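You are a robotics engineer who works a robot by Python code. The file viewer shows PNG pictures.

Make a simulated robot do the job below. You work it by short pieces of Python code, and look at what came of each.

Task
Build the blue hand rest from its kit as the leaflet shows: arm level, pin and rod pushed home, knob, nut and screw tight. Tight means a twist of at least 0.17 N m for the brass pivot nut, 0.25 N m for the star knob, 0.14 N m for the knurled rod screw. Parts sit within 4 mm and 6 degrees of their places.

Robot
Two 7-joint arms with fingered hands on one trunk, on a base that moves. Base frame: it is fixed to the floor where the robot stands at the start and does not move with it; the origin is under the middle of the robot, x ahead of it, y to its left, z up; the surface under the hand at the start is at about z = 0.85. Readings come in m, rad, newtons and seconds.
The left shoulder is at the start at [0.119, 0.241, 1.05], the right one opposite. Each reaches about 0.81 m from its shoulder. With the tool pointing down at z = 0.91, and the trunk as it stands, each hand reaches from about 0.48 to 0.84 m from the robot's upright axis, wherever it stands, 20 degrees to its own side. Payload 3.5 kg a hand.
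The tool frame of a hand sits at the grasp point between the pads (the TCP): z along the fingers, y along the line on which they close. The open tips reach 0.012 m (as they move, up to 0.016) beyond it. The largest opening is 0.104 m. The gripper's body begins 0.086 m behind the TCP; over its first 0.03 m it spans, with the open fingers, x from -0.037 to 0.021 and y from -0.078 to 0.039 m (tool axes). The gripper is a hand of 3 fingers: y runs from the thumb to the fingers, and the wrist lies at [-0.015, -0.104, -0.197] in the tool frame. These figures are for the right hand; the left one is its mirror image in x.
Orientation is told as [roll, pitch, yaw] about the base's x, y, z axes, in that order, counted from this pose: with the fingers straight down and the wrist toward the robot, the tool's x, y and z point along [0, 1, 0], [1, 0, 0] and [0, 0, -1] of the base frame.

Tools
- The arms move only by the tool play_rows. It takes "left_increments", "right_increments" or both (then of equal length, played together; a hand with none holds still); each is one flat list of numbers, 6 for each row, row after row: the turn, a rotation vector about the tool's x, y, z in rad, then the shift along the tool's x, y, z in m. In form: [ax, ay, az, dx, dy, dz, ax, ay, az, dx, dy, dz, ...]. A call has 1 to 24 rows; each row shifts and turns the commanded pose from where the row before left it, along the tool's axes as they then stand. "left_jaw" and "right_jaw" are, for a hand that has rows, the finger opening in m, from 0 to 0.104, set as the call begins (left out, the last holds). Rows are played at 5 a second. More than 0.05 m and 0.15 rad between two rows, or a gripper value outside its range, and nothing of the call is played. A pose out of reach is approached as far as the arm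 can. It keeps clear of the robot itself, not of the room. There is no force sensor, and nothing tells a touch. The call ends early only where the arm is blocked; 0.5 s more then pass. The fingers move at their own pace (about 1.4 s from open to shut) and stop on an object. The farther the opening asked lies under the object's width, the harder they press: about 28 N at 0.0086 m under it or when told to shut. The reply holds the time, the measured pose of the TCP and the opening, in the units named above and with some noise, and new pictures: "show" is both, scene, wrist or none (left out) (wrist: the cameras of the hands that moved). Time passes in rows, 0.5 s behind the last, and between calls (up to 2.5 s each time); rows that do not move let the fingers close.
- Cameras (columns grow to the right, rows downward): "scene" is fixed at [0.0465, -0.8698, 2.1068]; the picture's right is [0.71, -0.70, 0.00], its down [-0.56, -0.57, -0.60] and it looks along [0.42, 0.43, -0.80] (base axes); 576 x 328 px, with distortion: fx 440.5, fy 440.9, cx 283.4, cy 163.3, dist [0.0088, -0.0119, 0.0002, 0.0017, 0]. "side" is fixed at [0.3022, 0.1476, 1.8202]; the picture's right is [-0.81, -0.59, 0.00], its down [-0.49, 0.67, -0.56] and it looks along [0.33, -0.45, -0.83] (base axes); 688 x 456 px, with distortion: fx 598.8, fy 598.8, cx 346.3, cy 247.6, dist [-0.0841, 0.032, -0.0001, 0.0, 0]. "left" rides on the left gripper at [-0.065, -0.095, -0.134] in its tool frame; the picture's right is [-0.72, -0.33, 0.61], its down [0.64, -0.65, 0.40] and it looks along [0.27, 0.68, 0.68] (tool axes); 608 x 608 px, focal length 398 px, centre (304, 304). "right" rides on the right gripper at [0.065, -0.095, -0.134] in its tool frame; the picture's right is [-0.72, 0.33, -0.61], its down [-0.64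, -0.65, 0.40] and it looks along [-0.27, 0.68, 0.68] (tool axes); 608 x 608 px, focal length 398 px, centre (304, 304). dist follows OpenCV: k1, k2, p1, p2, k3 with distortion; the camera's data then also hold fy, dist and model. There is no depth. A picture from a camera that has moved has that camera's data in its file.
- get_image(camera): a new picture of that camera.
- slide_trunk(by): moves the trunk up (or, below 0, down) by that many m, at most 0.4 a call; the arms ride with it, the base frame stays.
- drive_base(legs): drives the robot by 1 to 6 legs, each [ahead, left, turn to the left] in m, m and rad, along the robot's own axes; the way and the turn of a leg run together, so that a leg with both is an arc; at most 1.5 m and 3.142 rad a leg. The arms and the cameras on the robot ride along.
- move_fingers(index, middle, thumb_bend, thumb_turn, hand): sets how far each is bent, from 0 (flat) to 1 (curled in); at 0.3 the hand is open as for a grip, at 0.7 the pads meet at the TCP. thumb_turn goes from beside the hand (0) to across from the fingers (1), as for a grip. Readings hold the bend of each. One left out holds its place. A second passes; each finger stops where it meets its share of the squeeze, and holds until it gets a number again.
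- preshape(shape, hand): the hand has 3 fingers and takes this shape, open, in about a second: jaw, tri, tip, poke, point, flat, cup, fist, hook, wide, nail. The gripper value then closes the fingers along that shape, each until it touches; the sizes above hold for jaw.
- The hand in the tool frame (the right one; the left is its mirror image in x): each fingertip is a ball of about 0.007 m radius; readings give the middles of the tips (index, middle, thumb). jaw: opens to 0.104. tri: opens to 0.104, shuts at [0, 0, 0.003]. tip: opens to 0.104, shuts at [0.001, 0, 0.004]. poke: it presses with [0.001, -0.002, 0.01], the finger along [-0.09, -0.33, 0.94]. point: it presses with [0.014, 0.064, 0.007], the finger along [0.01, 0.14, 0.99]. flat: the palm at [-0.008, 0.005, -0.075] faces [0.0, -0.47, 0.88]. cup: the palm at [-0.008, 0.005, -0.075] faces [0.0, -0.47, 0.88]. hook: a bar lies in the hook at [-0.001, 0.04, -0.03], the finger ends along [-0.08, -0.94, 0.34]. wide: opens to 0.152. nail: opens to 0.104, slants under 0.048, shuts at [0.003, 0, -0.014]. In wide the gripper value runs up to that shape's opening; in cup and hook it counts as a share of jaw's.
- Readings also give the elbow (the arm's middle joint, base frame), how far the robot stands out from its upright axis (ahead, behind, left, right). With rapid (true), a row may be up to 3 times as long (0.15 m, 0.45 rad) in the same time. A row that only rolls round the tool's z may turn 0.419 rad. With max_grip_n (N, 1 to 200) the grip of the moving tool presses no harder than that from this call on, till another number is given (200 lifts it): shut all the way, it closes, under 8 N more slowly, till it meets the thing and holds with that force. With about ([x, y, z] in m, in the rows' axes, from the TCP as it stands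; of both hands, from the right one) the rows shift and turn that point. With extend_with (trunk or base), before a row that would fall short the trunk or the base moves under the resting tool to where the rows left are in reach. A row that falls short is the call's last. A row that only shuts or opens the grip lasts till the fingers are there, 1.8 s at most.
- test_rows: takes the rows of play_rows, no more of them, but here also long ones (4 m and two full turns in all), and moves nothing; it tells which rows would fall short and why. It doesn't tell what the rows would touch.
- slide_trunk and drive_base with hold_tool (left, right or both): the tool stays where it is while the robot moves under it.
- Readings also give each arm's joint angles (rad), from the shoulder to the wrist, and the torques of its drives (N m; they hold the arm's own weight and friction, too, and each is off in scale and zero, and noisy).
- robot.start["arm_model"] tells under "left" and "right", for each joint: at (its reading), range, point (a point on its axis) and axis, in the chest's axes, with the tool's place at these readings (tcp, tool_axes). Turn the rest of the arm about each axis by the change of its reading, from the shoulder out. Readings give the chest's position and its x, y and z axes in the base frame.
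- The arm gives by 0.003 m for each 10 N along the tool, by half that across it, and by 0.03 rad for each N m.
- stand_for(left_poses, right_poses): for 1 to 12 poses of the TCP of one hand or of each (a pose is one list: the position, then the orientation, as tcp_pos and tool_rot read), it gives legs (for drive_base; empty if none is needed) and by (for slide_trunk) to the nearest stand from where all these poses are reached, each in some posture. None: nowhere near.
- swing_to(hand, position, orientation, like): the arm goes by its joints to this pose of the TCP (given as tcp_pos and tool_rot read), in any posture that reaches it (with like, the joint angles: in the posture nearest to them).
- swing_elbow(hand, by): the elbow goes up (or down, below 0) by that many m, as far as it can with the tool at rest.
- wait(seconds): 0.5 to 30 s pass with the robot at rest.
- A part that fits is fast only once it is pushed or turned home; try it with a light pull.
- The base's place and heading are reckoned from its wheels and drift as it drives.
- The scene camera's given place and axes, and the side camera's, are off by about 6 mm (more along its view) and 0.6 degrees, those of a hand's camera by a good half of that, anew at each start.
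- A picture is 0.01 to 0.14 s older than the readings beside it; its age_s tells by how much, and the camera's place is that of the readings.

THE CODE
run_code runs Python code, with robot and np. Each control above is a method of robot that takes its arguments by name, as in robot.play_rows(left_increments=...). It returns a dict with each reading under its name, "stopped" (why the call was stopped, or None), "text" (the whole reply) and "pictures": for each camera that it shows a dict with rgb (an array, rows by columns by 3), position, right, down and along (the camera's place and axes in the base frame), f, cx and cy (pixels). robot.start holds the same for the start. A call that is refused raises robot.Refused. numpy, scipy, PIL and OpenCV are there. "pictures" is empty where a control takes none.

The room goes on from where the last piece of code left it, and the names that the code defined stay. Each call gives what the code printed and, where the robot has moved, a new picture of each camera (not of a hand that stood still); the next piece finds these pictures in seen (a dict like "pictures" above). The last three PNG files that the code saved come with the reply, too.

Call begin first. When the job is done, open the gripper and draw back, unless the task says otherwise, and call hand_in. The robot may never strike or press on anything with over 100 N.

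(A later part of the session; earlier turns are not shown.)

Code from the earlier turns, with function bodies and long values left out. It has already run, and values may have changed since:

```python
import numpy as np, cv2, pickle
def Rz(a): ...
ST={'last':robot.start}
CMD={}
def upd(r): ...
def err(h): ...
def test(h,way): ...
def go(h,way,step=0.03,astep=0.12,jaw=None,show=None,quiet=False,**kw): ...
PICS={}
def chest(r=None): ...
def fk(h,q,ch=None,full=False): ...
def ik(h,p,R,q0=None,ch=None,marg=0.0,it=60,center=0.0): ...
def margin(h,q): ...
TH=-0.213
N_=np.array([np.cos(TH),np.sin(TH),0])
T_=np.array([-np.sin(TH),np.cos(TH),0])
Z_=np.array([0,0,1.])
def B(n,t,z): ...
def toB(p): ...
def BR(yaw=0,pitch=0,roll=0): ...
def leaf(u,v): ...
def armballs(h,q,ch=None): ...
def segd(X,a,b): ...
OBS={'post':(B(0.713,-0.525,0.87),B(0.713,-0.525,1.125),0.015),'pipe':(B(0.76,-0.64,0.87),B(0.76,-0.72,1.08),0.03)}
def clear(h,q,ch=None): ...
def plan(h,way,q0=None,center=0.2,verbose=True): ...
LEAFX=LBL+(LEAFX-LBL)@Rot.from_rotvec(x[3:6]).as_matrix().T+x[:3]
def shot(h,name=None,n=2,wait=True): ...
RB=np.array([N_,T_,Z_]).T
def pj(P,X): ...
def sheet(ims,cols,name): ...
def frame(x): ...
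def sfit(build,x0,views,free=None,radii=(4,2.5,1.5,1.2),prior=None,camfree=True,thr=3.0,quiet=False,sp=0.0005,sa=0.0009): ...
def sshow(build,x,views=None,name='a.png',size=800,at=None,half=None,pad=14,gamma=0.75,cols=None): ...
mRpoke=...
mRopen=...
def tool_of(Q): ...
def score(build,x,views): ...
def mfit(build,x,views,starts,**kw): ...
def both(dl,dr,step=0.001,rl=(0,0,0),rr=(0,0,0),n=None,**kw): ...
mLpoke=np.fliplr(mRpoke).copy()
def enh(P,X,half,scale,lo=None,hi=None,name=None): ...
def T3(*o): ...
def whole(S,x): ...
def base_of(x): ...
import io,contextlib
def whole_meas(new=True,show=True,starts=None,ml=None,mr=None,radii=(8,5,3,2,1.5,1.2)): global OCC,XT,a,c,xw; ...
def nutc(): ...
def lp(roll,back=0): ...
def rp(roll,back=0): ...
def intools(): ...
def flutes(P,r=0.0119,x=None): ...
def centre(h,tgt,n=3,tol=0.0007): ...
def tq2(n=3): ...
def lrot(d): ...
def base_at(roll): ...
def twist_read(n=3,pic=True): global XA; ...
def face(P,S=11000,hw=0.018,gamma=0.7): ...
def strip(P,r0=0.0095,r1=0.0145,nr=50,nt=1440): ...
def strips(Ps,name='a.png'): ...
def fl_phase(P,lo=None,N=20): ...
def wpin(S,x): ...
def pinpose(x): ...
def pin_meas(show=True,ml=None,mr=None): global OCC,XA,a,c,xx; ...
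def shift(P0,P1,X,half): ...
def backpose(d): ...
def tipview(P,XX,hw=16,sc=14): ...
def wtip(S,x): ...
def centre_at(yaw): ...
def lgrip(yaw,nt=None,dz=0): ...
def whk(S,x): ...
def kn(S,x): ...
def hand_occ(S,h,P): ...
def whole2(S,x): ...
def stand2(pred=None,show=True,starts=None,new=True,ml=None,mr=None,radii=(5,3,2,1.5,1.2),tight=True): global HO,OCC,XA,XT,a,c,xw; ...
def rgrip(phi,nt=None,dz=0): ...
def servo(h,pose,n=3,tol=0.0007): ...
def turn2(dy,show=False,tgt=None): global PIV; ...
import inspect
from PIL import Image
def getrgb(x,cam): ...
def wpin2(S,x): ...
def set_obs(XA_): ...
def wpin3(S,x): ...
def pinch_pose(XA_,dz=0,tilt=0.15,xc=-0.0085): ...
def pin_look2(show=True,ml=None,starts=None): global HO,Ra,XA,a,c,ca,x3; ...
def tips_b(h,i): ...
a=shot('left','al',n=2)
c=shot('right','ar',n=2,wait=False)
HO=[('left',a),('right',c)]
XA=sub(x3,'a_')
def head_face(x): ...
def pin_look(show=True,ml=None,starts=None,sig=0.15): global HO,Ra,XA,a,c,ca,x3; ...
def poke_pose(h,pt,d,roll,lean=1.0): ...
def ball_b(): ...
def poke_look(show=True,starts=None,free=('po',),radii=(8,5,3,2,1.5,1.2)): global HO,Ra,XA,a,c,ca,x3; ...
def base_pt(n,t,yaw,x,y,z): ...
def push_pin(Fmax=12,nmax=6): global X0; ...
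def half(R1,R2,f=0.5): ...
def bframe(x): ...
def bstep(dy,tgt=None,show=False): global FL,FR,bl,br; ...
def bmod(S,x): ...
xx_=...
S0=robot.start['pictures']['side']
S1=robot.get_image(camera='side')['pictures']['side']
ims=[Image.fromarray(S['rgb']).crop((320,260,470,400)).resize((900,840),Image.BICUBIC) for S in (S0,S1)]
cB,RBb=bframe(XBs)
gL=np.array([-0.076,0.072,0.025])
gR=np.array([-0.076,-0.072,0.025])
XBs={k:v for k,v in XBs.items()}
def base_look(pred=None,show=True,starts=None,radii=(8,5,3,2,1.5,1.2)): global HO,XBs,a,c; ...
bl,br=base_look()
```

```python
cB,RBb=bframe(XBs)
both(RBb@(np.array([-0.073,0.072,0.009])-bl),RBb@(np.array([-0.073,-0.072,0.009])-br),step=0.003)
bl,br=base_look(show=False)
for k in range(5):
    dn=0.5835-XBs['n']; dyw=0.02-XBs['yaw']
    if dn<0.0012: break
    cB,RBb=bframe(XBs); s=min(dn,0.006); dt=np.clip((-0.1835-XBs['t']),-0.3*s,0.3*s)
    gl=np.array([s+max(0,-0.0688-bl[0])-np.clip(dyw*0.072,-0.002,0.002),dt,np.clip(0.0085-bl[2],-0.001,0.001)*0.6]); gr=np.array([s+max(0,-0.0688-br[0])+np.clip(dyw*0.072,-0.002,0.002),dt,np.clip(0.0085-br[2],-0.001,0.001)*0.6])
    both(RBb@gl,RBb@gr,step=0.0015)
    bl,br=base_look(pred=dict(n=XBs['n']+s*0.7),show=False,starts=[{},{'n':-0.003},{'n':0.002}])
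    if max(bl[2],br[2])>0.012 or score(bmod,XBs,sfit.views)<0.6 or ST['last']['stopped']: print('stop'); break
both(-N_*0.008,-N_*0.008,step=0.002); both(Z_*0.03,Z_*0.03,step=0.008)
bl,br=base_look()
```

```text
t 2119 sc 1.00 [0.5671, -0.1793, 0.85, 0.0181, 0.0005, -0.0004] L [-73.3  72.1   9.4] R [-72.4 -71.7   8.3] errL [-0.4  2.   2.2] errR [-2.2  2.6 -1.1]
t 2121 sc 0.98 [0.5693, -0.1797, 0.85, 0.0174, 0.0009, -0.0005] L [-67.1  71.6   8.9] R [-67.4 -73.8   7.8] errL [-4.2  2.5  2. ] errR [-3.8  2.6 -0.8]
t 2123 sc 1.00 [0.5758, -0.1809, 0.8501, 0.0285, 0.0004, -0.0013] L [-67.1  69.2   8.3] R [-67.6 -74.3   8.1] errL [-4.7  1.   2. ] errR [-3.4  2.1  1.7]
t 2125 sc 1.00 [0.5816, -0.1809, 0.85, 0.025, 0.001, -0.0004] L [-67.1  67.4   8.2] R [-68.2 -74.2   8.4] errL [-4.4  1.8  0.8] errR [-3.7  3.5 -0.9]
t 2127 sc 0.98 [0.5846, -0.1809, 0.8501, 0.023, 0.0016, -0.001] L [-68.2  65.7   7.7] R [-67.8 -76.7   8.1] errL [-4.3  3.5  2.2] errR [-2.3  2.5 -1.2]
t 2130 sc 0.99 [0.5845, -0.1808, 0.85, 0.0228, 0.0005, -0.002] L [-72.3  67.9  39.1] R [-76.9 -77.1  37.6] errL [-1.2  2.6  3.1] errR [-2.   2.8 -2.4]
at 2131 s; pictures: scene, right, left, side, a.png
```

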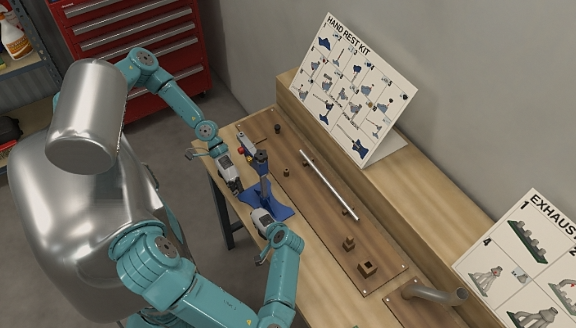

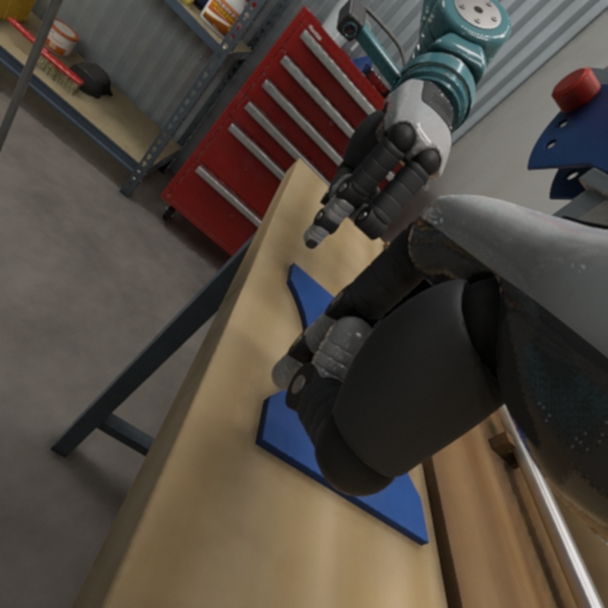

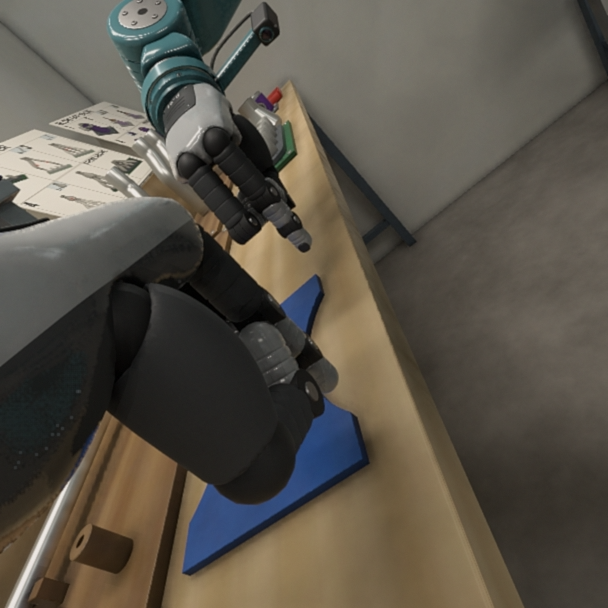

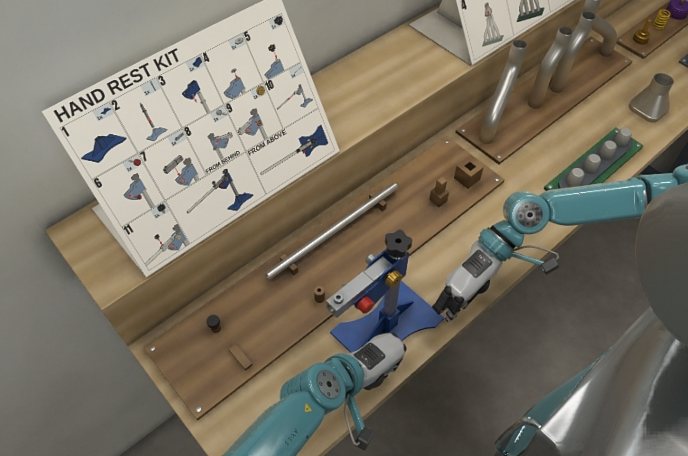

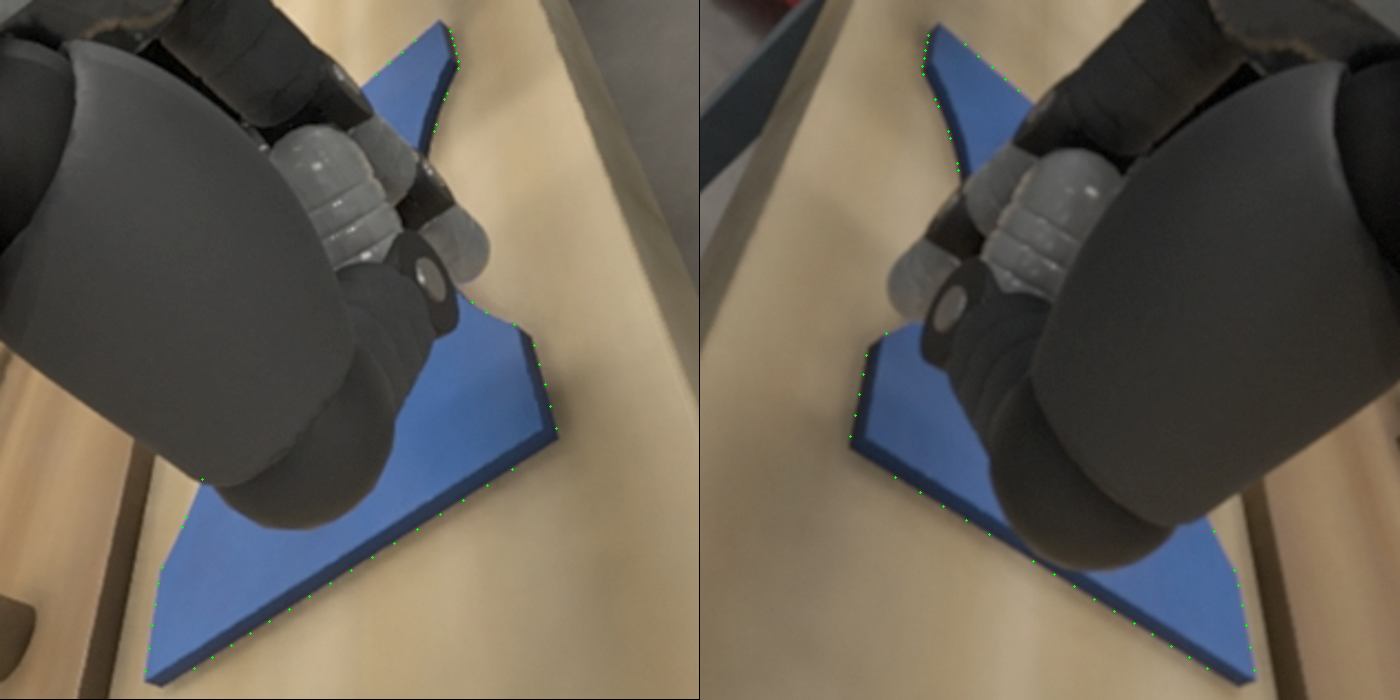

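```python
ims=[Image.fromarray(np.asarray(PICS['leaf%d'%i]['rgb']).astype(np.uint8)) for i in range(1,8)]
sheet(ims,4,'a.png')
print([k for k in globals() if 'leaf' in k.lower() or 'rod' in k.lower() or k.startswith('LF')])
```

```text
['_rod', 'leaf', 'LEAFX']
at 2131 s; pictures: none, as the robot has not moved
```

View /tmp/a.png

```text
The path /tmp/a.png does not exist. Please provide a valid path.
```

```python
import os
print(os.getcwd(), type(leaf), LEAFX)
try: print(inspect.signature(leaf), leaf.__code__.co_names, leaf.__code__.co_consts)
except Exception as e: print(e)
sheet(ims,4,'s.png')
```

```text
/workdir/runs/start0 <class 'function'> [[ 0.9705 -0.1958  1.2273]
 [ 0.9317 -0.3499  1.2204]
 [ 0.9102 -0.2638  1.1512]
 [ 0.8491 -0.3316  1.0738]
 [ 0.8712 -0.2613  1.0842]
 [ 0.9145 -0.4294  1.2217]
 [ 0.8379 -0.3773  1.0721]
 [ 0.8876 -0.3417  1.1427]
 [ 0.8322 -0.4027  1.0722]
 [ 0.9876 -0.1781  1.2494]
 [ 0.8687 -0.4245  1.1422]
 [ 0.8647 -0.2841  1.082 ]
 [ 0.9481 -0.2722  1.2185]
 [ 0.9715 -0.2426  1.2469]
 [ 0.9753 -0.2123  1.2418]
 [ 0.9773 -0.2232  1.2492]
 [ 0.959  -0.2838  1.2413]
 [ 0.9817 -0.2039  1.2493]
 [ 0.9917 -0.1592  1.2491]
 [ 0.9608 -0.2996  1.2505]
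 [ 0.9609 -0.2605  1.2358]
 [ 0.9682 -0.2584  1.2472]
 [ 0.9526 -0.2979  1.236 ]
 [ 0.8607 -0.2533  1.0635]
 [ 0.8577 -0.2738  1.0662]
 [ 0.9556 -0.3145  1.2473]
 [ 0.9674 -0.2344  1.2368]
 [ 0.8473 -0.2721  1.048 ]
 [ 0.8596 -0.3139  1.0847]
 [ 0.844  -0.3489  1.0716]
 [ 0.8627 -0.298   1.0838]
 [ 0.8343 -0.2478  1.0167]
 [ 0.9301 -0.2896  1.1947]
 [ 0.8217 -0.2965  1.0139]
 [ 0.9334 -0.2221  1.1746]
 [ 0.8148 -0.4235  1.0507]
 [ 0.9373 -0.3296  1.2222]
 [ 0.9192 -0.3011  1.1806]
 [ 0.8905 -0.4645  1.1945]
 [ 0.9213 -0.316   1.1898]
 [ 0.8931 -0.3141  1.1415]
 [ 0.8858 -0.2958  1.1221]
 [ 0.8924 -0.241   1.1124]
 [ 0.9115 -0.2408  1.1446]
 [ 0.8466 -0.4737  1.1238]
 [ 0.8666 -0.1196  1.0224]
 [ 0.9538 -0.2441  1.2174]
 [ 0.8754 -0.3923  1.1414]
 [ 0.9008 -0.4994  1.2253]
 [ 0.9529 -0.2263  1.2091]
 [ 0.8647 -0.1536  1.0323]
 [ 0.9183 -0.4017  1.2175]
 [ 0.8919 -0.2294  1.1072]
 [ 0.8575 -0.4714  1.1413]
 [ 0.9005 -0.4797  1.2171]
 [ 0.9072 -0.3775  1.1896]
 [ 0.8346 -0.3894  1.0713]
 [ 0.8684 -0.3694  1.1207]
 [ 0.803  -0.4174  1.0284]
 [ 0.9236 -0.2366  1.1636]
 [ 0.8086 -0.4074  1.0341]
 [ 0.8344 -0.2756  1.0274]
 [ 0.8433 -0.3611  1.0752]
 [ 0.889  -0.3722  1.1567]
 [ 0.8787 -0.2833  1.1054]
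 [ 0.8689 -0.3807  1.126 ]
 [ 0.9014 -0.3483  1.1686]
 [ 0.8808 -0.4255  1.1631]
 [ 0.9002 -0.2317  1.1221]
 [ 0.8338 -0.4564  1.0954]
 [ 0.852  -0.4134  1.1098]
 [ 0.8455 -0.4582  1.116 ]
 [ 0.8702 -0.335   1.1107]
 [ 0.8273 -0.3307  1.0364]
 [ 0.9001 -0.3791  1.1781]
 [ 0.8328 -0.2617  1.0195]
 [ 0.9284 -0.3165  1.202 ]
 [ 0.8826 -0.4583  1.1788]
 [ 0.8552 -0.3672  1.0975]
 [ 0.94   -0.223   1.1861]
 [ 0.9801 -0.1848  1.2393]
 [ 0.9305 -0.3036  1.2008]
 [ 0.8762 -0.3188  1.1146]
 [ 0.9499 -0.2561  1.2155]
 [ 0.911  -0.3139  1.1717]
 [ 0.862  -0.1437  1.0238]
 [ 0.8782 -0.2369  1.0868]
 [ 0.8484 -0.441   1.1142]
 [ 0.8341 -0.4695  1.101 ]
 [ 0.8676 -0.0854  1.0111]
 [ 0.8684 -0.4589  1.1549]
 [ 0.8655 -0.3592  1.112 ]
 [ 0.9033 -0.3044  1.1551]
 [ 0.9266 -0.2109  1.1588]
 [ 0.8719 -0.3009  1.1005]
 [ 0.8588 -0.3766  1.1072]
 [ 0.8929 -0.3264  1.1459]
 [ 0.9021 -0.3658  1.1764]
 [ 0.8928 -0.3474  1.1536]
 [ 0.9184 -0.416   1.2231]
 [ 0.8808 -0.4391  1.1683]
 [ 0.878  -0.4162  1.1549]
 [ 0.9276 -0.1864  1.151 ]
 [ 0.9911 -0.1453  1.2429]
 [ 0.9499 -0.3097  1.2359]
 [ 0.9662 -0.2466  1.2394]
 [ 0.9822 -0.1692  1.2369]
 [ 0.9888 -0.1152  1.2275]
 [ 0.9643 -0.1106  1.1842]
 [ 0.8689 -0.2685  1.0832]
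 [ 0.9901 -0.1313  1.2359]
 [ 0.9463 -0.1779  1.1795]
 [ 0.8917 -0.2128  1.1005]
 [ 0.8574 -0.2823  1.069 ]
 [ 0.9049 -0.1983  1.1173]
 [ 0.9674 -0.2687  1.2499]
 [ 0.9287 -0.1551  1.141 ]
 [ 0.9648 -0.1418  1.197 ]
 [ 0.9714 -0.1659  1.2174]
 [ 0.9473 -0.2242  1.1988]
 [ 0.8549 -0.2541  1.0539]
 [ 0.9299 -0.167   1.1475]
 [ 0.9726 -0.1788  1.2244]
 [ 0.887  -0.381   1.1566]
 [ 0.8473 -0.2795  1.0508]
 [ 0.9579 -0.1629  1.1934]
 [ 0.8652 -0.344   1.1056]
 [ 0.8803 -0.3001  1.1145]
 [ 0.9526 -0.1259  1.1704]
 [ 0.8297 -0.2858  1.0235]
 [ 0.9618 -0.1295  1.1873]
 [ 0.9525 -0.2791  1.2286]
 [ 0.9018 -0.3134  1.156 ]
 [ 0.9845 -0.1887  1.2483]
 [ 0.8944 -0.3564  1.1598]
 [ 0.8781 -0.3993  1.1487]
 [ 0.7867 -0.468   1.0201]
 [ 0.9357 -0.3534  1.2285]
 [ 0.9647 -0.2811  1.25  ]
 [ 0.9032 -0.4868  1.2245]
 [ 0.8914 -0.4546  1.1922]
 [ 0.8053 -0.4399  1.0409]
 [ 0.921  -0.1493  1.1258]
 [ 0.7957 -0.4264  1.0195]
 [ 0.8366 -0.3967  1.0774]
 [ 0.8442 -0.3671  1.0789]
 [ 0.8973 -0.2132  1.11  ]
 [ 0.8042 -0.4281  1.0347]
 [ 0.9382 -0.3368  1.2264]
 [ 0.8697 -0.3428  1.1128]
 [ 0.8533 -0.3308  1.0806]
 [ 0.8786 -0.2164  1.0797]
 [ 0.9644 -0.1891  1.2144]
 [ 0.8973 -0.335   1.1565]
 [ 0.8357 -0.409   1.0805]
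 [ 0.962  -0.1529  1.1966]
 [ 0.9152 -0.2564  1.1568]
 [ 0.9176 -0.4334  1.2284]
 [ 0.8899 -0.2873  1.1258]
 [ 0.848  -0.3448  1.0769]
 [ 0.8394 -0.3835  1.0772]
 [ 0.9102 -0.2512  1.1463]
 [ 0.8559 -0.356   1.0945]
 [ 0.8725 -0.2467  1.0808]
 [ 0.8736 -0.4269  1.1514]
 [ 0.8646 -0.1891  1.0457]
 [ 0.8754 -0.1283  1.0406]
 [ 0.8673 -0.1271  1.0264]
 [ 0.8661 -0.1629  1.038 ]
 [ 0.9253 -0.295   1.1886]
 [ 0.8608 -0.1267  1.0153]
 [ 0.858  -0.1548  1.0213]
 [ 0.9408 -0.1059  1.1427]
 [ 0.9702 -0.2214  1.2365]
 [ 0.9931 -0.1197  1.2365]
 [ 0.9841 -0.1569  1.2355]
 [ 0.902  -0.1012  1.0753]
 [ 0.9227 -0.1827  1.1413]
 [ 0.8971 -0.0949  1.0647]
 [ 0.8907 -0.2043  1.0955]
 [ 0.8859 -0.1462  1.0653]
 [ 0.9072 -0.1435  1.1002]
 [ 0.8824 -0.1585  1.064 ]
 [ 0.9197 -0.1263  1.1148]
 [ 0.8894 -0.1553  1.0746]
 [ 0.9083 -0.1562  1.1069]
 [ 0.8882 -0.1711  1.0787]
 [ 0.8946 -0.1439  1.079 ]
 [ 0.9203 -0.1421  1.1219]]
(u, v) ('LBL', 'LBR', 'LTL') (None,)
at 2131 s; pictures: none, as the robot has not moved
```

View /workdir/runs/start0/s.png

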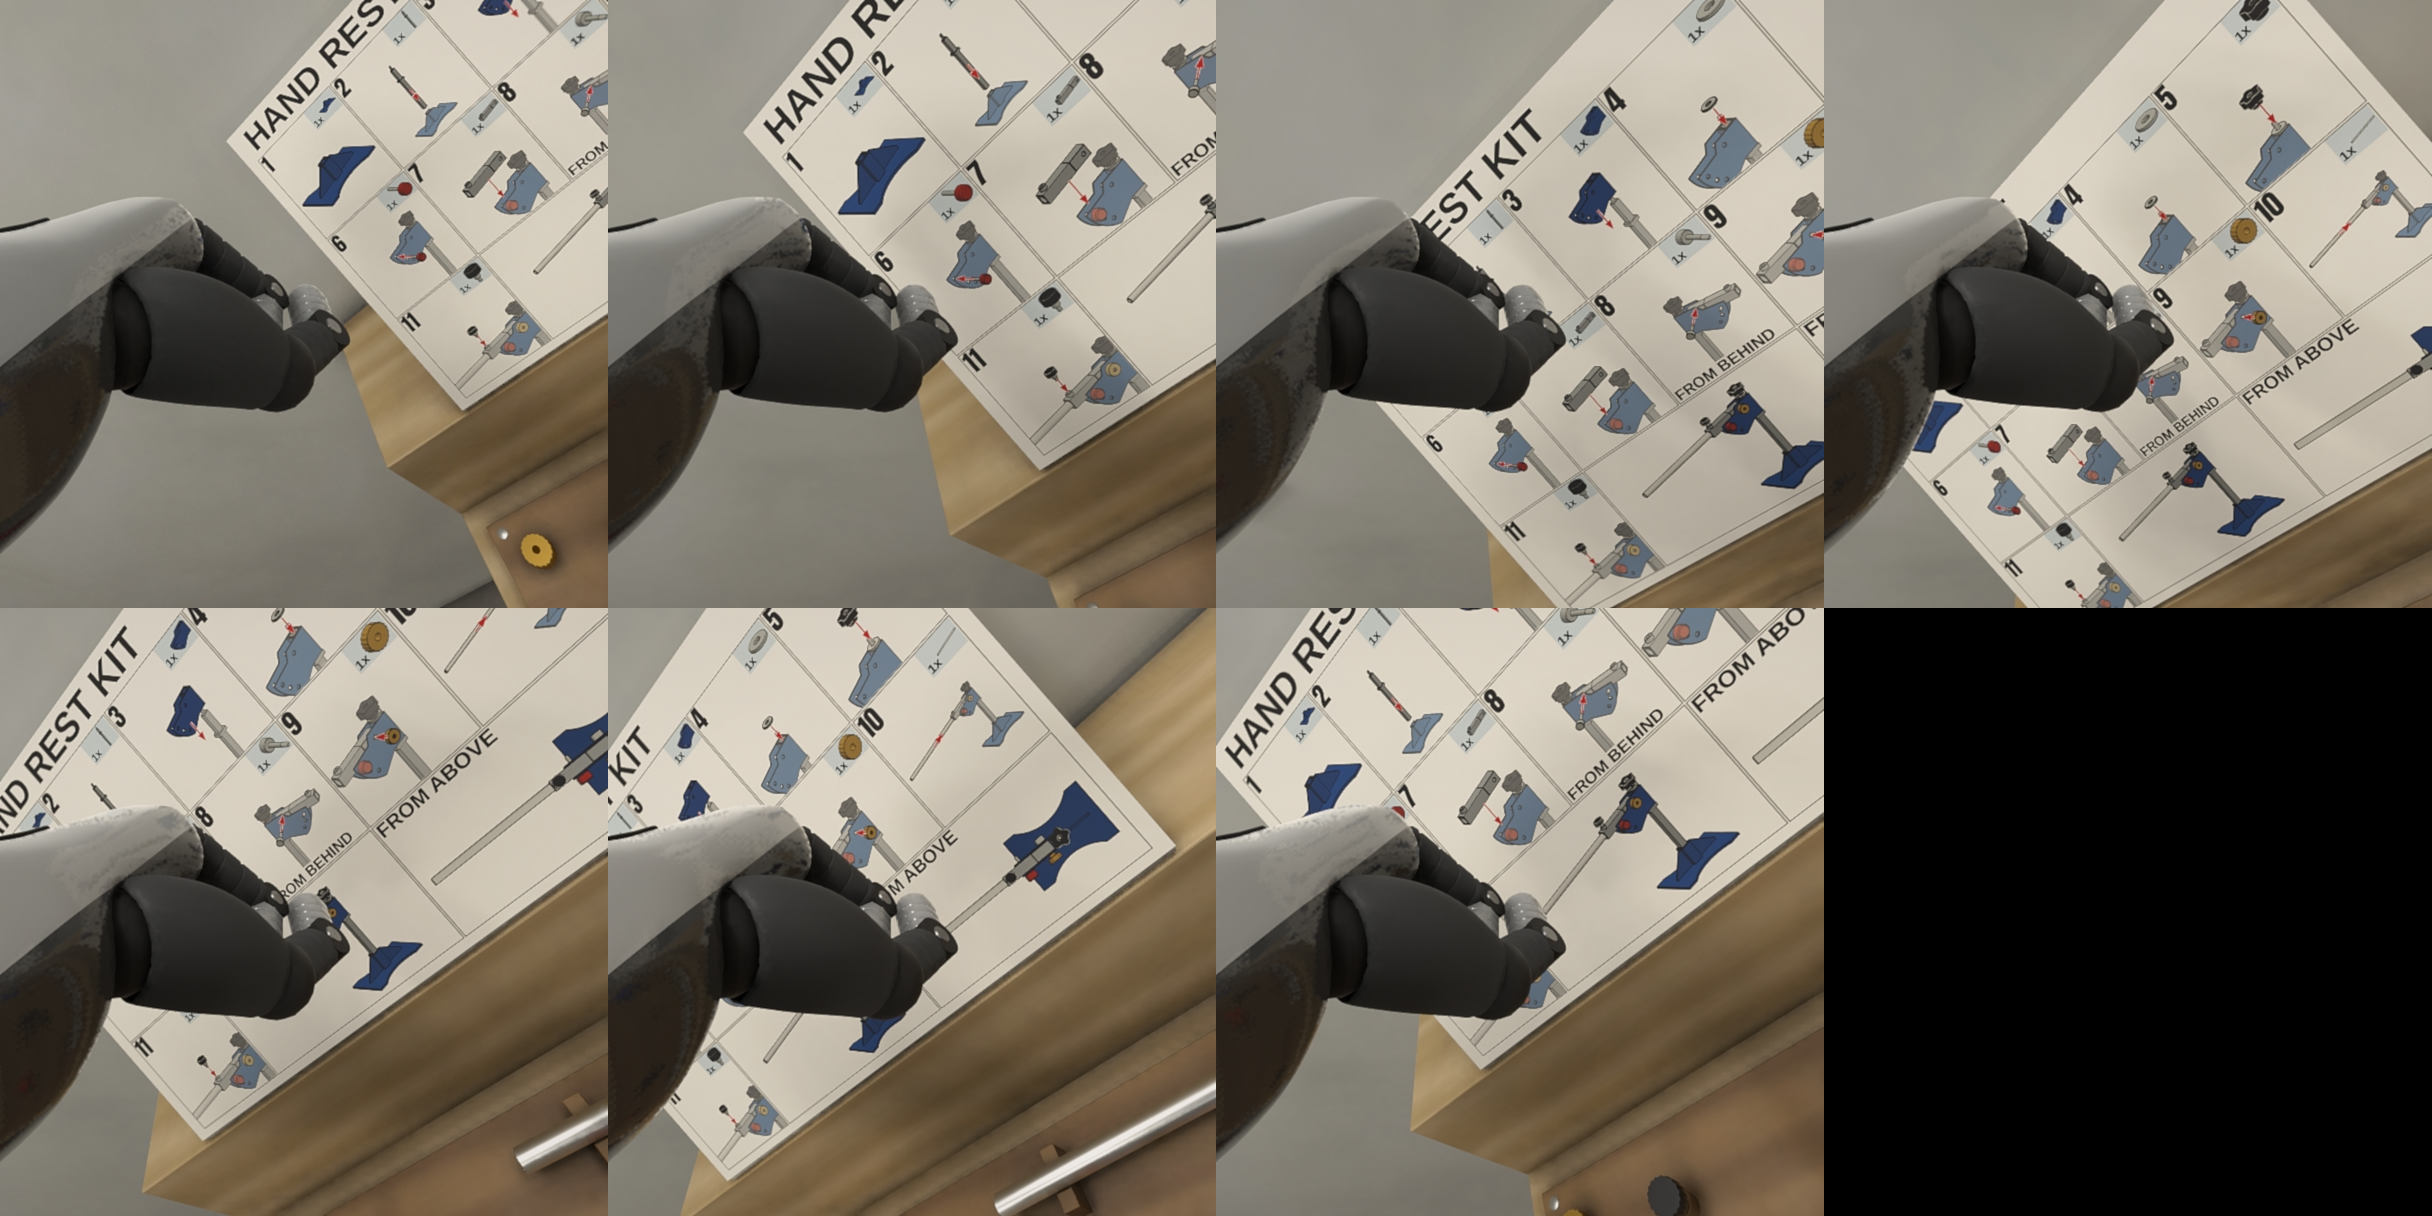

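```python
import cv2
print(leaf(0,0),leaf(1,0),leaf(0,1))
def rect(P,u0,u1,v0,v1,W):
    L0=leaf(0,0); du=leaf(1,0)-L0; dv=leaf(0,1)-L0
    H=int(W*(v1-v0)*np.linalg.norm(dv)/((u1-u0)*np.linalg.norm(du)))
    U,V=np.meshgrid(np.linspace(u0,u1,W),np.linspace(v1,v0,H))
    X=L0+U[...,None]*du+V[...,None]*dv
    uv=pj(P,X.reshape(-1,3)).reshape(H,W,2).astype(np.float32)
    return Image.fromarray(cv2.remap(np.asarray(P['rgb']).astype(np.uint8),uv[...,0],uv[...,1],cv2.INTER_CUBIC))
i1=rect(PICS['leaf5'],0.55,1.0,0.0,0.32,1200); i2=rect(PICS['leaf6'],0.55,1.0,0.0,0.32,1200)
sheet([i1,i2],1,'a.png'); print(i1.size)
```

```text
[ 0.8589 -0.0643  1.012 ] [ 0.7722 -0.468   1.0081] [ 1.0027 -0.0961  1.2663]
(1200, 607)
at 2131 s; pictures: a.png
```

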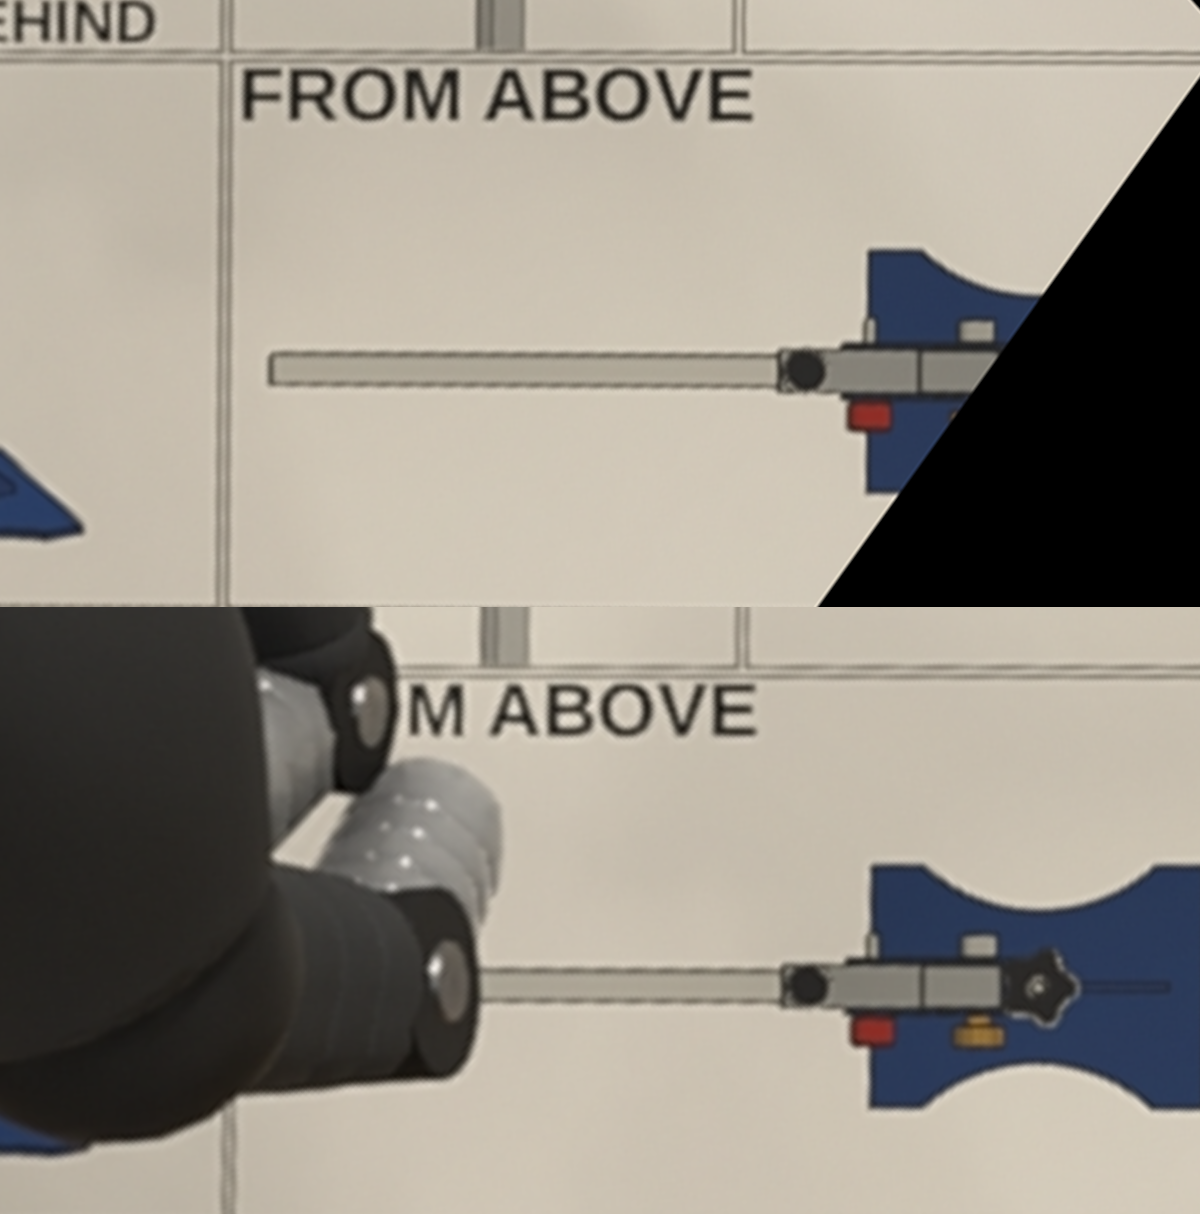

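```python
XA.update(n=0.5845,t=-0.181,z=1.0946,yaw=0.0,rx=-0.007,ry=0); set_obs(XA); ca,Ra=frame(XA)
OBS['brk']=(ca+Ra@[0,0,-0.02],ca+Ra@[0,0.115,-0.02],0.03); OBS['knob']=(ca+[0,0,0.015],ca+[0,0,0.016],0.027)
for h in ('left','right'):
    p,R,pts,axs=fk(h,ST['last'][h+'_joint angles'],full=True); print(h,[toB(v).round(3).tolist() for v in pts])
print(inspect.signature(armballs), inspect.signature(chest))
ch0=chest(); print(ch0)
print([(b[0] if isinstance(b[0],str) else '', ) for b in armballs('left',ST['last']['left_joint angles'])][:3], armballs('left',ST['last']['left_joint angles'])[:30])
```

```text
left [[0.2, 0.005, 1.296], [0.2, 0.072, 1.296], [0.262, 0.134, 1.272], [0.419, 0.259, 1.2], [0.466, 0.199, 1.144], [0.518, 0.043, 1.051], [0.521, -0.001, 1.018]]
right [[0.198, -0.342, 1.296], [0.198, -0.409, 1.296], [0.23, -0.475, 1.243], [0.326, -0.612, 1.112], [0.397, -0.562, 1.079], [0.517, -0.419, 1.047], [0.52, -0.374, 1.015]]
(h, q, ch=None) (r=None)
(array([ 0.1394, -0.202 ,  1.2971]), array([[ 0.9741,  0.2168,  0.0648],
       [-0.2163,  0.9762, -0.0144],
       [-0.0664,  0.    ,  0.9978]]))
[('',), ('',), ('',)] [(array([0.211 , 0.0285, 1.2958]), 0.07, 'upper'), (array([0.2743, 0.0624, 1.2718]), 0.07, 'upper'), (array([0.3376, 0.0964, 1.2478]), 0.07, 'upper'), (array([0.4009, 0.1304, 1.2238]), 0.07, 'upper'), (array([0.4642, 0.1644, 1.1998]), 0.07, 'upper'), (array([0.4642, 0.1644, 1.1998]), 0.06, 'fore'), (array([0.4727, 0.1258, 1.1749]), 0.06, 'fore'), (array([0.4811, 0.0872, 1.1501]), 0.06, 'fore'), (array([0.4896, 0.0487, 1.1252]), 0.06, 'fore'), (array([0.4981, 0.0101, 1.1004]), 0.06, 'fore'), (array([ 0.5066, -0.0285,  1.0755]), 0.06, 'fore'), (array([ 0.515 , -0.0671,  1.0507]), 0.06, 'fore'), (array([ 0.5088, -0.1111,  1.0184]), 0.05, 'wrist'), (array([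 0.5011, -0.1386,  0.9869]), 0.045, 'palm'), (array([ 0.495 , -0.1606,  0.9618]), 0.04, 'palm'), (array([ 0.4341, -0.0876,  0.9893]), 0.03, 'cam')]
at 2131 s; pictures: none, as the robot has not moved
```

```python
qL=np.array(ST['last']['left_joint angles']); qR=np.array(ST['last']['right_joint angles'])
qtop=np.array([1.29,0.43,-1.11,1.59,1.37,-1.23,1.0])
def clr_list(h,q,ch=None):
    out={}
    for p,r,nm in armballs(h,q,ch):
        for k,(A_,B_,rr) in OBS.items():
            d=segd(p,A_,B_)-r-rr
            if d<out.get(nm,(9,))[0]: out[nm]=(round(float(d),3),k)
    return out
for dz in (-0.1,0,0.1):
    ch=(ch0[0]+[0,0,dz],ch0[1])
    for nm,p,R in (('pick',B(0.79,-0.2375,0.884),BR(0.0,0.0)),('pick-p',B(0.79,-0.2375,0.884),BR(0.0,-0.2)),('high',B(0.76,-0.2,1.1),BR(0.0,0.0)),('ins0',B(0.58,0.14,1.082),BR(0.0,0.0)),('ins1',B(0.58,0.04,1.082),BR(0.0,0.0))):
        for q0 in (qtop,qL):
            q,e=ik('left',p,R,q0,ch=ch,center=0.2); print(dz,nm,'e%.3f m%.2f'%(e,margin('left',q)),q.round(2),clear('left',q,ch),clr_list('left',q,ch)['fore'])
```

```text
-0.1 pick e0.000 m0.07 [ 1.37 -0.33 -1.41  0.42  0.73 -1.    0.94] (np.float64(-0.059170092706430574), 'fore-brk') (-0.059, 'brk')
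-0.1 pick e0.000 m0.07 [ 1.46 -0.33 -1.8   0.42  1.11 -0.93  1.01] (np.float64(-0.053133234714683036), 'fore-knob') (-0.053, 'knob')
-0.1 pick-p e0.000 m0.24 [ 1.28 -0.16 -1.44  0.83  0.39 -1.08  1.24] (np.float64(-0.08224761514377746), 'fore-brk') (-0.082, 'brk')
-0.1 pick-p e0.000 m0.23 [ 1.44 -0.17 -1.79  0.83  0.67 -0.99  1.41] (np.float64(-0.07819879693128448), 'fore-brk') (-0.078, 'brk')
-0.1 high e0.000 m0.39 [ 1.79 -0.01 -1.46  1.03  1.09 -1.42  1.05] (np.float64(0.088284407442936), 'palm-knob') (0.098, 'knob')
-0.1 high e0.000 m0.37 [ 2.02 -0.03 -1.88  1.03  1.49 -1.19  1.13] (np.float64(0.0882842053481985), 'palm-knob') (0.108, 'knob')
-0.1 ins0 e0.000 m0.25 [ 1.53  1.33 -1.12  2.26  1.25 -1.46  0.92] (np.float64(0.16130525725285916), 'cam-brk') (0.231, 'brk')
-0.1 ins0 e0.000 m0.25 [ 2.09  1.34 -1.75  2.26  1.3  -1.33  0.96] (np.float64(0.1613052435351381), 'cam-brk') (0.231, 'brk')
-0.1 ins1 e0.000 m0.21 [ 1.78  1.02 -1.4   2.31  1.2  -1.56  1.27] (np.float64(0.08354626772403406), 'palm-brk') (0.172, 'brk')
-0.1 ins1 e0.000 m0.21 [ 2.16  1.01 -1.83  2.31  1.27 -1.35  1.34] (np.float64(0.08354628897534558), 'palm-brk') (0.172, 'brk')
0 pick e0.079 m0.00 [ 1.2  -0.4  -1.69  0.03  0.91 -0.7   0.91] (np.float64(-0.05380959194575195), 'fore-brk') (-0.054, 'brk')
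0 pick e0.057 m0.00 [ 1.24 -0.4  -2.21  0.11  1.45 -0.7   0.95] (np.float64(-0.0540548082662176), 'fore-brk') (-0.054, 'brk')
0 pick-p e0.004 m0.00 [ 1.14 -0.4  -1.54  0.25  0.34 -0.68  1.27] (np.float64(-0.06717295242351945), 'fore-brk') (-0.067, 'brk')
0 pick-p e0.004 m0.00 [ 1.15 -0.4  -1.59  0.25  0.39 -0.68  1.28] (np.float64(-0.06709231967178227), 'fore-brk') (-0.067, 'brk')
0 high e0.000 m0.42 [ 1.58  0.02 -1.46  1.11  0.89 -1.35  1.14] (np.float64(0.08828453863315905), 'palm-knob') (0.106, 'knob')
0 high e0.000 m0.39 [ 1.83 -0.01 -1.9   1.11  1.27 -1.1   1.28] (np.float64(0.08828439612182115), 'palm-knob') (0.113, 'knob')
0 ins0 e0.000 m0.20 [ 1.2   1.36 -1.16  2.31  0.96 -1.24  1.01] (np.float64(0.16130527081309662), 'cam-brk') (0.231, 'brk')
0 ins0 e0.000 m0.20 [ 1.79  1.37 -1.8   2.31  0.97 -1.14  1.09] (np.float64(0.16130530584926844), 'cam-brk') (0.231, 'brk')
0 ins1 e0.000 m0.16 [ 1.41  1.03 -1.38  2.35  0.86 -1.48  1.32] (np.float64(0.08354627650153215), 'palm-brk') (0.172, 'brk')
0 ins1 e0.000 m0.16 [ 1.84  1.02 -1.87  2.35  0.91 -1.29  1.47] (np.float64(0.08354631305248414), 'palm-brk') (0.172, 'brk')
0.1 pick e0.089 m0.00 [ 1.01 -0.4  -2.08  0.03  1.04 -0.55  1.13] (np.float64(-0.0585588764059773), 'fore-brk') (-0.059, 'brk')
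0.1 pick e0.107 m0.00 [ 1.16 -0.3  -2.57  0.33  1.46 -0.57  1.33] (np.float64(-0.051477062285229525), 'fore-brk') (-0.051, 'brk')
0.1 pick-p e0.050 m0.01 [ 1.   -0.39 -1.73  0.17  0.23 -0.54  1.54] (np.float64(-0.07525725599878895), 'fore-knob') (-0.075, 'knob')
0.1 pick-p e0.087 m0.00 [ 1.12 -0.33 -2.57  0.33  0.98 -0.55  1.86] (np.float64(-0.0700928033279666), 'fore-brk') (-0.07, 'brk')
0.1 high e0.000 m0.40 [ 1.36 -0.01 -1.45  1.04  0.68 -1.23  1.15] (np.float64(0.08828450778259339), 'palm-knob') (0.111, 'knob')
0.1 high e0.000 m0.38 [ 1.59 -0.03 -1.87  1.04  1.03 -1.04  1.33] (np.float64(0.08828441963778583), 'palm-knob') (0.113, 'knob')
0.1 ins0 e0.000 m0.29 [ 0.93  1.3  -1.23  2.22  0.64 -1.06  1.12] (np.float64(0.16130520978539417), 'cam-brk') (0.231, 'brk')
0.1 ins0 e0.000 m0.29 [ 1.44  1.31 -1.8   2.22  0.63 -0.97  1.25] (np.float64(0.1613052581823239), 'cam-brk') (0.231, 'brk')
0.1 ins1 e0.000 m0.25 [ 1.06  1.   -1.36  2.26  0.53 -1.35  1.32] (np.float64(0.08354622678964505), 'palm-brk') (0.172, 'brk')
0.1 ins1 e0.000 m0.25 [ 1.47  0.99 -1.84  2.26  0.56 -1.23  1.53] (np.float64(0.08354626784463762), 'palm-brk') (0.172, 'brk')
at 2131 s; pictures: none, as the robot has not moved
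```

```python
qtopR=np.array([1.3,0.4,-1.2,1.4,1.5,-1.1,1.0])
for dz in (-0.1,-0.05,0):
    ch=(ch0[0]+[0,0,dz],ch0[1])
    for nm,p,R in (('pick',B(0.79,-0.2375,0.884),BR(0.0,0.0)),('pick-p',B(0.79,-0.2375,0.884),BR(0.0,-0.12)),('high',B(0.74,-0.25,1.15),BR(0.0,0.0))):
        q,e=ik('right',p,R,qtopR,ch=ch,center=0.2); print(dz,nm,'e%.3f m%.2f'%(e,margin('right',q)),q.round(2),clear('right',q,ch),clr_list('right',q,ch))
for dt in (0.25,0.3,0.35):
    ch=(ch0[0]+T_*dt+[0,0,-0.05],ch0[1])
    for nm,p,R in (('ins0',B(0.58,0.14,1.082),BR(0.0,0.0)),('ins1',B(0.58,0.04,1.082),BR(0.0,0.0))):
        q,e=ik('right',p,R,qtopR,ch=ch,center=0.2); print(dt,nm,'e%.3f m%.2f'%(e,margin('right',q)),q.round(2),clear('right',q,ch),clr_list('right',q,ch)['fore'])
print(ST['last']['stands out'], toB(np.r_[ST['last']['robot x, y, heading'][:2],0]), TH)
```

```text
-0.1 pick e0.000 m0.62 [ 1.34  0.22 -1.45  1.1   0.74 -1.1   1.02] (np.float64(0.027708195588224273), 'palm-leaf') {'upper': (0.185, 'brk'), 'fore': (0.034, 'brk'), 'wrist': (0.076, 'brk'), 'palm': (0.101, 'post'), 'cam': (0.062, 'post')}
-0.1 pick-p e0.000 m0.67 [ 1.3   0.27 -1.45  1.23  0.56 -1.09  1.15] (np.float64(0.016184424090450802), 'fore-brk') {'upper': (0.201, 'brk'), 'fore': (0.016, 'brk'), 'wrist': (0.064, 'brk'), 'palm': (0.089, 'post'), 'cam': (0.047, 'post')}
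-0.1 high e0.000 m0.55 [ 1.92  0.35 -1.49  1.37  1.25 -1.46  1.02] (np.float64(0.1195431734041435), 'palm-knob') {'upper': (0.268, 'knob'), 'fore': (0.169, 'knob'), 'wrist': (0.149, 'knob'), 'palm': (0.12, 'knob'), 'cam': (0.122, 'knob')}
-0.05 pick e0.000 m0.57 [ 1.25  0.17 -1.44  0.99  0.67 -1.01  1.01] (np.float64(0.02770824683266159), 'palm-leaf') {'upper': (0.178, 'knob'), 'fore': (0.032, 'brk'), 'wrist': (0.076, 'brk'), 'palm': (0.101, 'post'), 'cam': (0.062, 'post')}
-0.05 pick-p e0.000 m0.63 [ 1.2   0.22 -1.44  1.12  0.48 -1.    1.16] (np.float64(0.01618446046111756), 'fore-brk') {'upper': (0.194, 'knob'), 'fore': (0.016, 'brk'), 'wrist': (0.064, 'brk'), 'palm': (0.089, 'post'), 'cam': (0.047, 'post')}
-0.05 high e0.000 m0.59 [ 1.82  0.38 -1.5   1.45  1.15 -1.42  1.09] (np.float64(0.11954319065490299), 'palm-knob') {'upper': (0.283, 'knob'), 'fore': (0.169, 'knob'), 'wrist': (0.149, 'knob'), 'palm': (0.12, 'knob'), 'cam': (0.122, 'knob')}
0 pick e0.000 m0.50 [ 1.17  0.1  -1.43  0.81  0.62 -0.88  0.99] (np.float64(0.027708505105494906), 'palm-leaf') {'upper': (0.165, 'knob'), 'fore': (0.029, 'brk'), 'wrist': (0.076, 'brk'), 'palm': (0.101, 'post'), 'cam': (0.062, 'post')}
0 pick-p e0.000 m0.56 [ 1.11  0.16 -1.43  0.96  0.4  -0.88  1.16] (np.float64(0.016184426858754472), 'fore-brk') {'upper': (0.183, 'knob'), 'fore': (0.016, 'brk'), 'wrist': (0.064, 'brk'), 'palm': (0.089, 'post'), 'cam': (0.047, 'post')}
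0 high e0.000 m0.63 [ 1.71  0.39 -1.5   1.5   1.05 -1.38  1.13] (np.float64(0.11954320170682806), 'palm-knob') {'upper': (0.296, 'knob'), 'fore': (0.169, 'knob'), 'wrist': (0.149, 'knob'), 'palm': (0.12, 'knob'), 'cam': (0.122, 'knob')}
0.25 ins0 e0.000 m0.47 [ 1.89  0.07 -1.69  1.84  1.16 -1.53  1.8 ] (np.float64(0.1328377780161443), 'upper-knob') (0.143, 'knob')
0.25 ins1 e0.000 m0.40 [ 1.87  0.41 -1.68  2.12  1.1  -1.54  1.73] (np.float64(0.07158711848889882), 'palm-brk') (0.131, 'knob')
0.3 ins0 e0.000 m0.47 [ 1.89  0.23 -1.7   1.99  1.13 -1.53  1.78] (np.float64(0.13244674104798013), 'upper-knob') (0.142, 'knob')
0.3 ins1 e0.000 m0.29 [ 1.83  0.59 -1.64  2.22  1.07 -1.54  1.65] (np.float64(0.07158710474050561), 'palm-brk') (0.129, 'knob')
0.35 ins0 e0.000 m0.40 [ 1.87  0.41 -1.68  2.12  1.1  -1.54  1.73] (np.float64(0.1294605534874796), 'upper-knob') (0.139, 'knob')
0.35 ins1 e0.000 m0.22 [ 1.77  0.78 -1.58  2.29  1.05 -1.53  1.52] (np.float64(0.07158707805618311), 'palm-brk') (0.131, 'knob')
[0.416, 0.24, 0.5, 0.518] [ 0.1539 -0.1669  0.    ] -0.213
at 2131 s; pictures: none, as the robot has not moved
```

```python
pL,RL_=CMD['left']; pR,RR_=CMD['right']
wayL=[(pL+T_*0.10+Z_*0.02-N_*0.01,RL_),(B(0.53,0.10,1.0),RL_),(B(0.56,0.12,1.10),BR(-1.2,-0.3))]
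wayR=[(pR-T_*0.06+Z_*0.04,RR_),(B(0.58,-0.36,1.02),BR(1.0,-0.15)),(B(0.70,-0.36,1.04),BR(0.3,0)),(B(0.76,-0.33,1.0),BR(0.0,0))]
plan('left',wayL); plan('right',wayR)
print(test('left',wayL)[:60]); print(test('right',wayR)[:60])
```

```text
plan [ 0.503 -0.016  0.91 ] clear 0.050 wrist-brk margin 0.63 err 0.0000 [ 0.91  1.07 -1.46  1.88 -1.07  0.58  1.83]
 plan [0.53 0.1  1.  ] clear 0.099 palm-bench margin 0.63 err 0.0000 [ 0.92  1.32 -1.19  1.8  -0.82  0.97  1.67]
 plan [0.56 0.12 1.1 ] clear 0.172 palm-brk margin 0.58 err 0.0000 [ 1.07  1.47 -1.1   1.94 -0.86  0.88  2.08]
 plan [ 0.514 -0.321  0.932] clear 0.071 palm-bench margin 0.63 err 0.0000 [ 0.48  0.95 -0.8   1.88  1.76 -0.92 -1.12]
 plan [ 0.58 -0.36  1.02] clear 0.123 palm-bench margin 0.44 err 0.0000 [ 0.68  1.05 -0.75  2.07  1.34 -0.94 -0.24]
 plan [ 0.7  -0.36  1.04] clear 0.101 cam-knob margin 0.48 err 0.0000 [ 1.11  0.76 -1.05  1.77  0.87 -1.23  0.6 ]
 plan [ 0.76 -0.33  1.  ] clear 0.063 cam-knob margin 0.77 err 0.0000 [ 1.19  0.51 -1.19  1.45  0.67 -1.23  0.9 ]
every row is in reach
left fingertips at the last pose, as n
every row is in reach
right fingertips at the last pose, as
at 2131 s; pictures: scene, side
```

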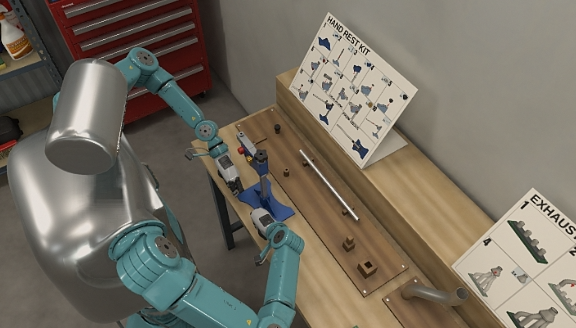

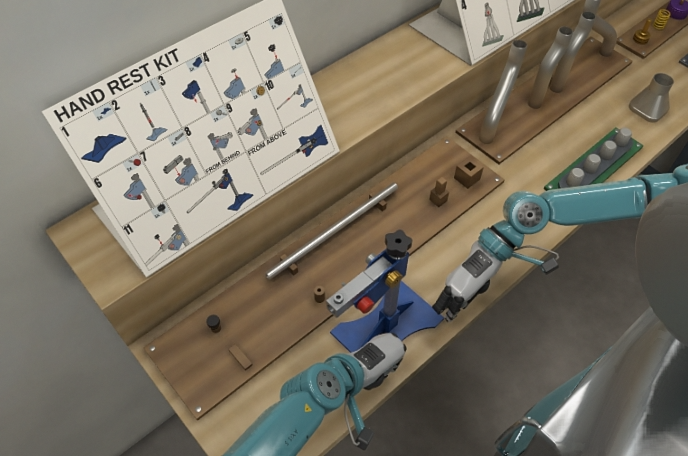

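```python
go('left',wayL,step=0.015,astep=0.08)
go('right',wayR[:2],step=0.015,astep=0.1)
upd(robot.preshape(shape='tri',hand='right'))
go('right',wayR[2:],step=0.015,astep=0.1,jaw=0.034,max_grip_n=14)
print(clear('right',np.array(ST['last']['right_joint angles'])))
a=shot('left','al',n=2); c=shot('right','ar',n=2,wait=False); a['mask']=mLpoke; c['mask']=mRopen
RD=dict(n0=0.79,t0=-0.075,z0=0.882,n1=0.79,t1=-0.403,z1=0.882,r=0.0075)
def rodm(S,x):
    S.cyl(B(x['n0'],x['t0'],x['z0']),B(x['n1'],x['t1'],x['z1']),x['r'],60,20)
sfit.views=[a,c]; sshow(rodm,RD,[a,c],'a.png',size=800)
```

```text
left t 2136.4 p [0.5722 0.001  1.1034] rpy [ 0.006 -0.295 -1.42 ] w 0.0001 err mm [-0.5  2.1  3.4] mrad [ 6. -5. -5.] q [1.449, 1.485, -1.484, 1.937, -0.826, 0.871, 2.058]
right t 2140.0 p [ 0.4882 -0.4716  1.018 ] rpy [ 0.001 -0.159  0.787] w 0.0 err mm [-2.6  2.9 -2. ] mrad [ 7. -6.  0.] q [0.85, 1.129, -0.986, 2.089, 1.377, -0.803, -0.204]
right t 2144.7 p [ 0.67   -0.4792  0.9987] rpy [ 0.001  0.003 -0.212] w 0.0349 err mm [-3.1  4.  -1.3] mrad [2. 3. 1.] q [1.107, 0.48, -1.066, 1.459, 0.606, -1.286, 0.84]
(np.float64(0.05846073008044987), 'cam-knob')
at 2145 s; pictures: scene, right, left, side, a.png
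```

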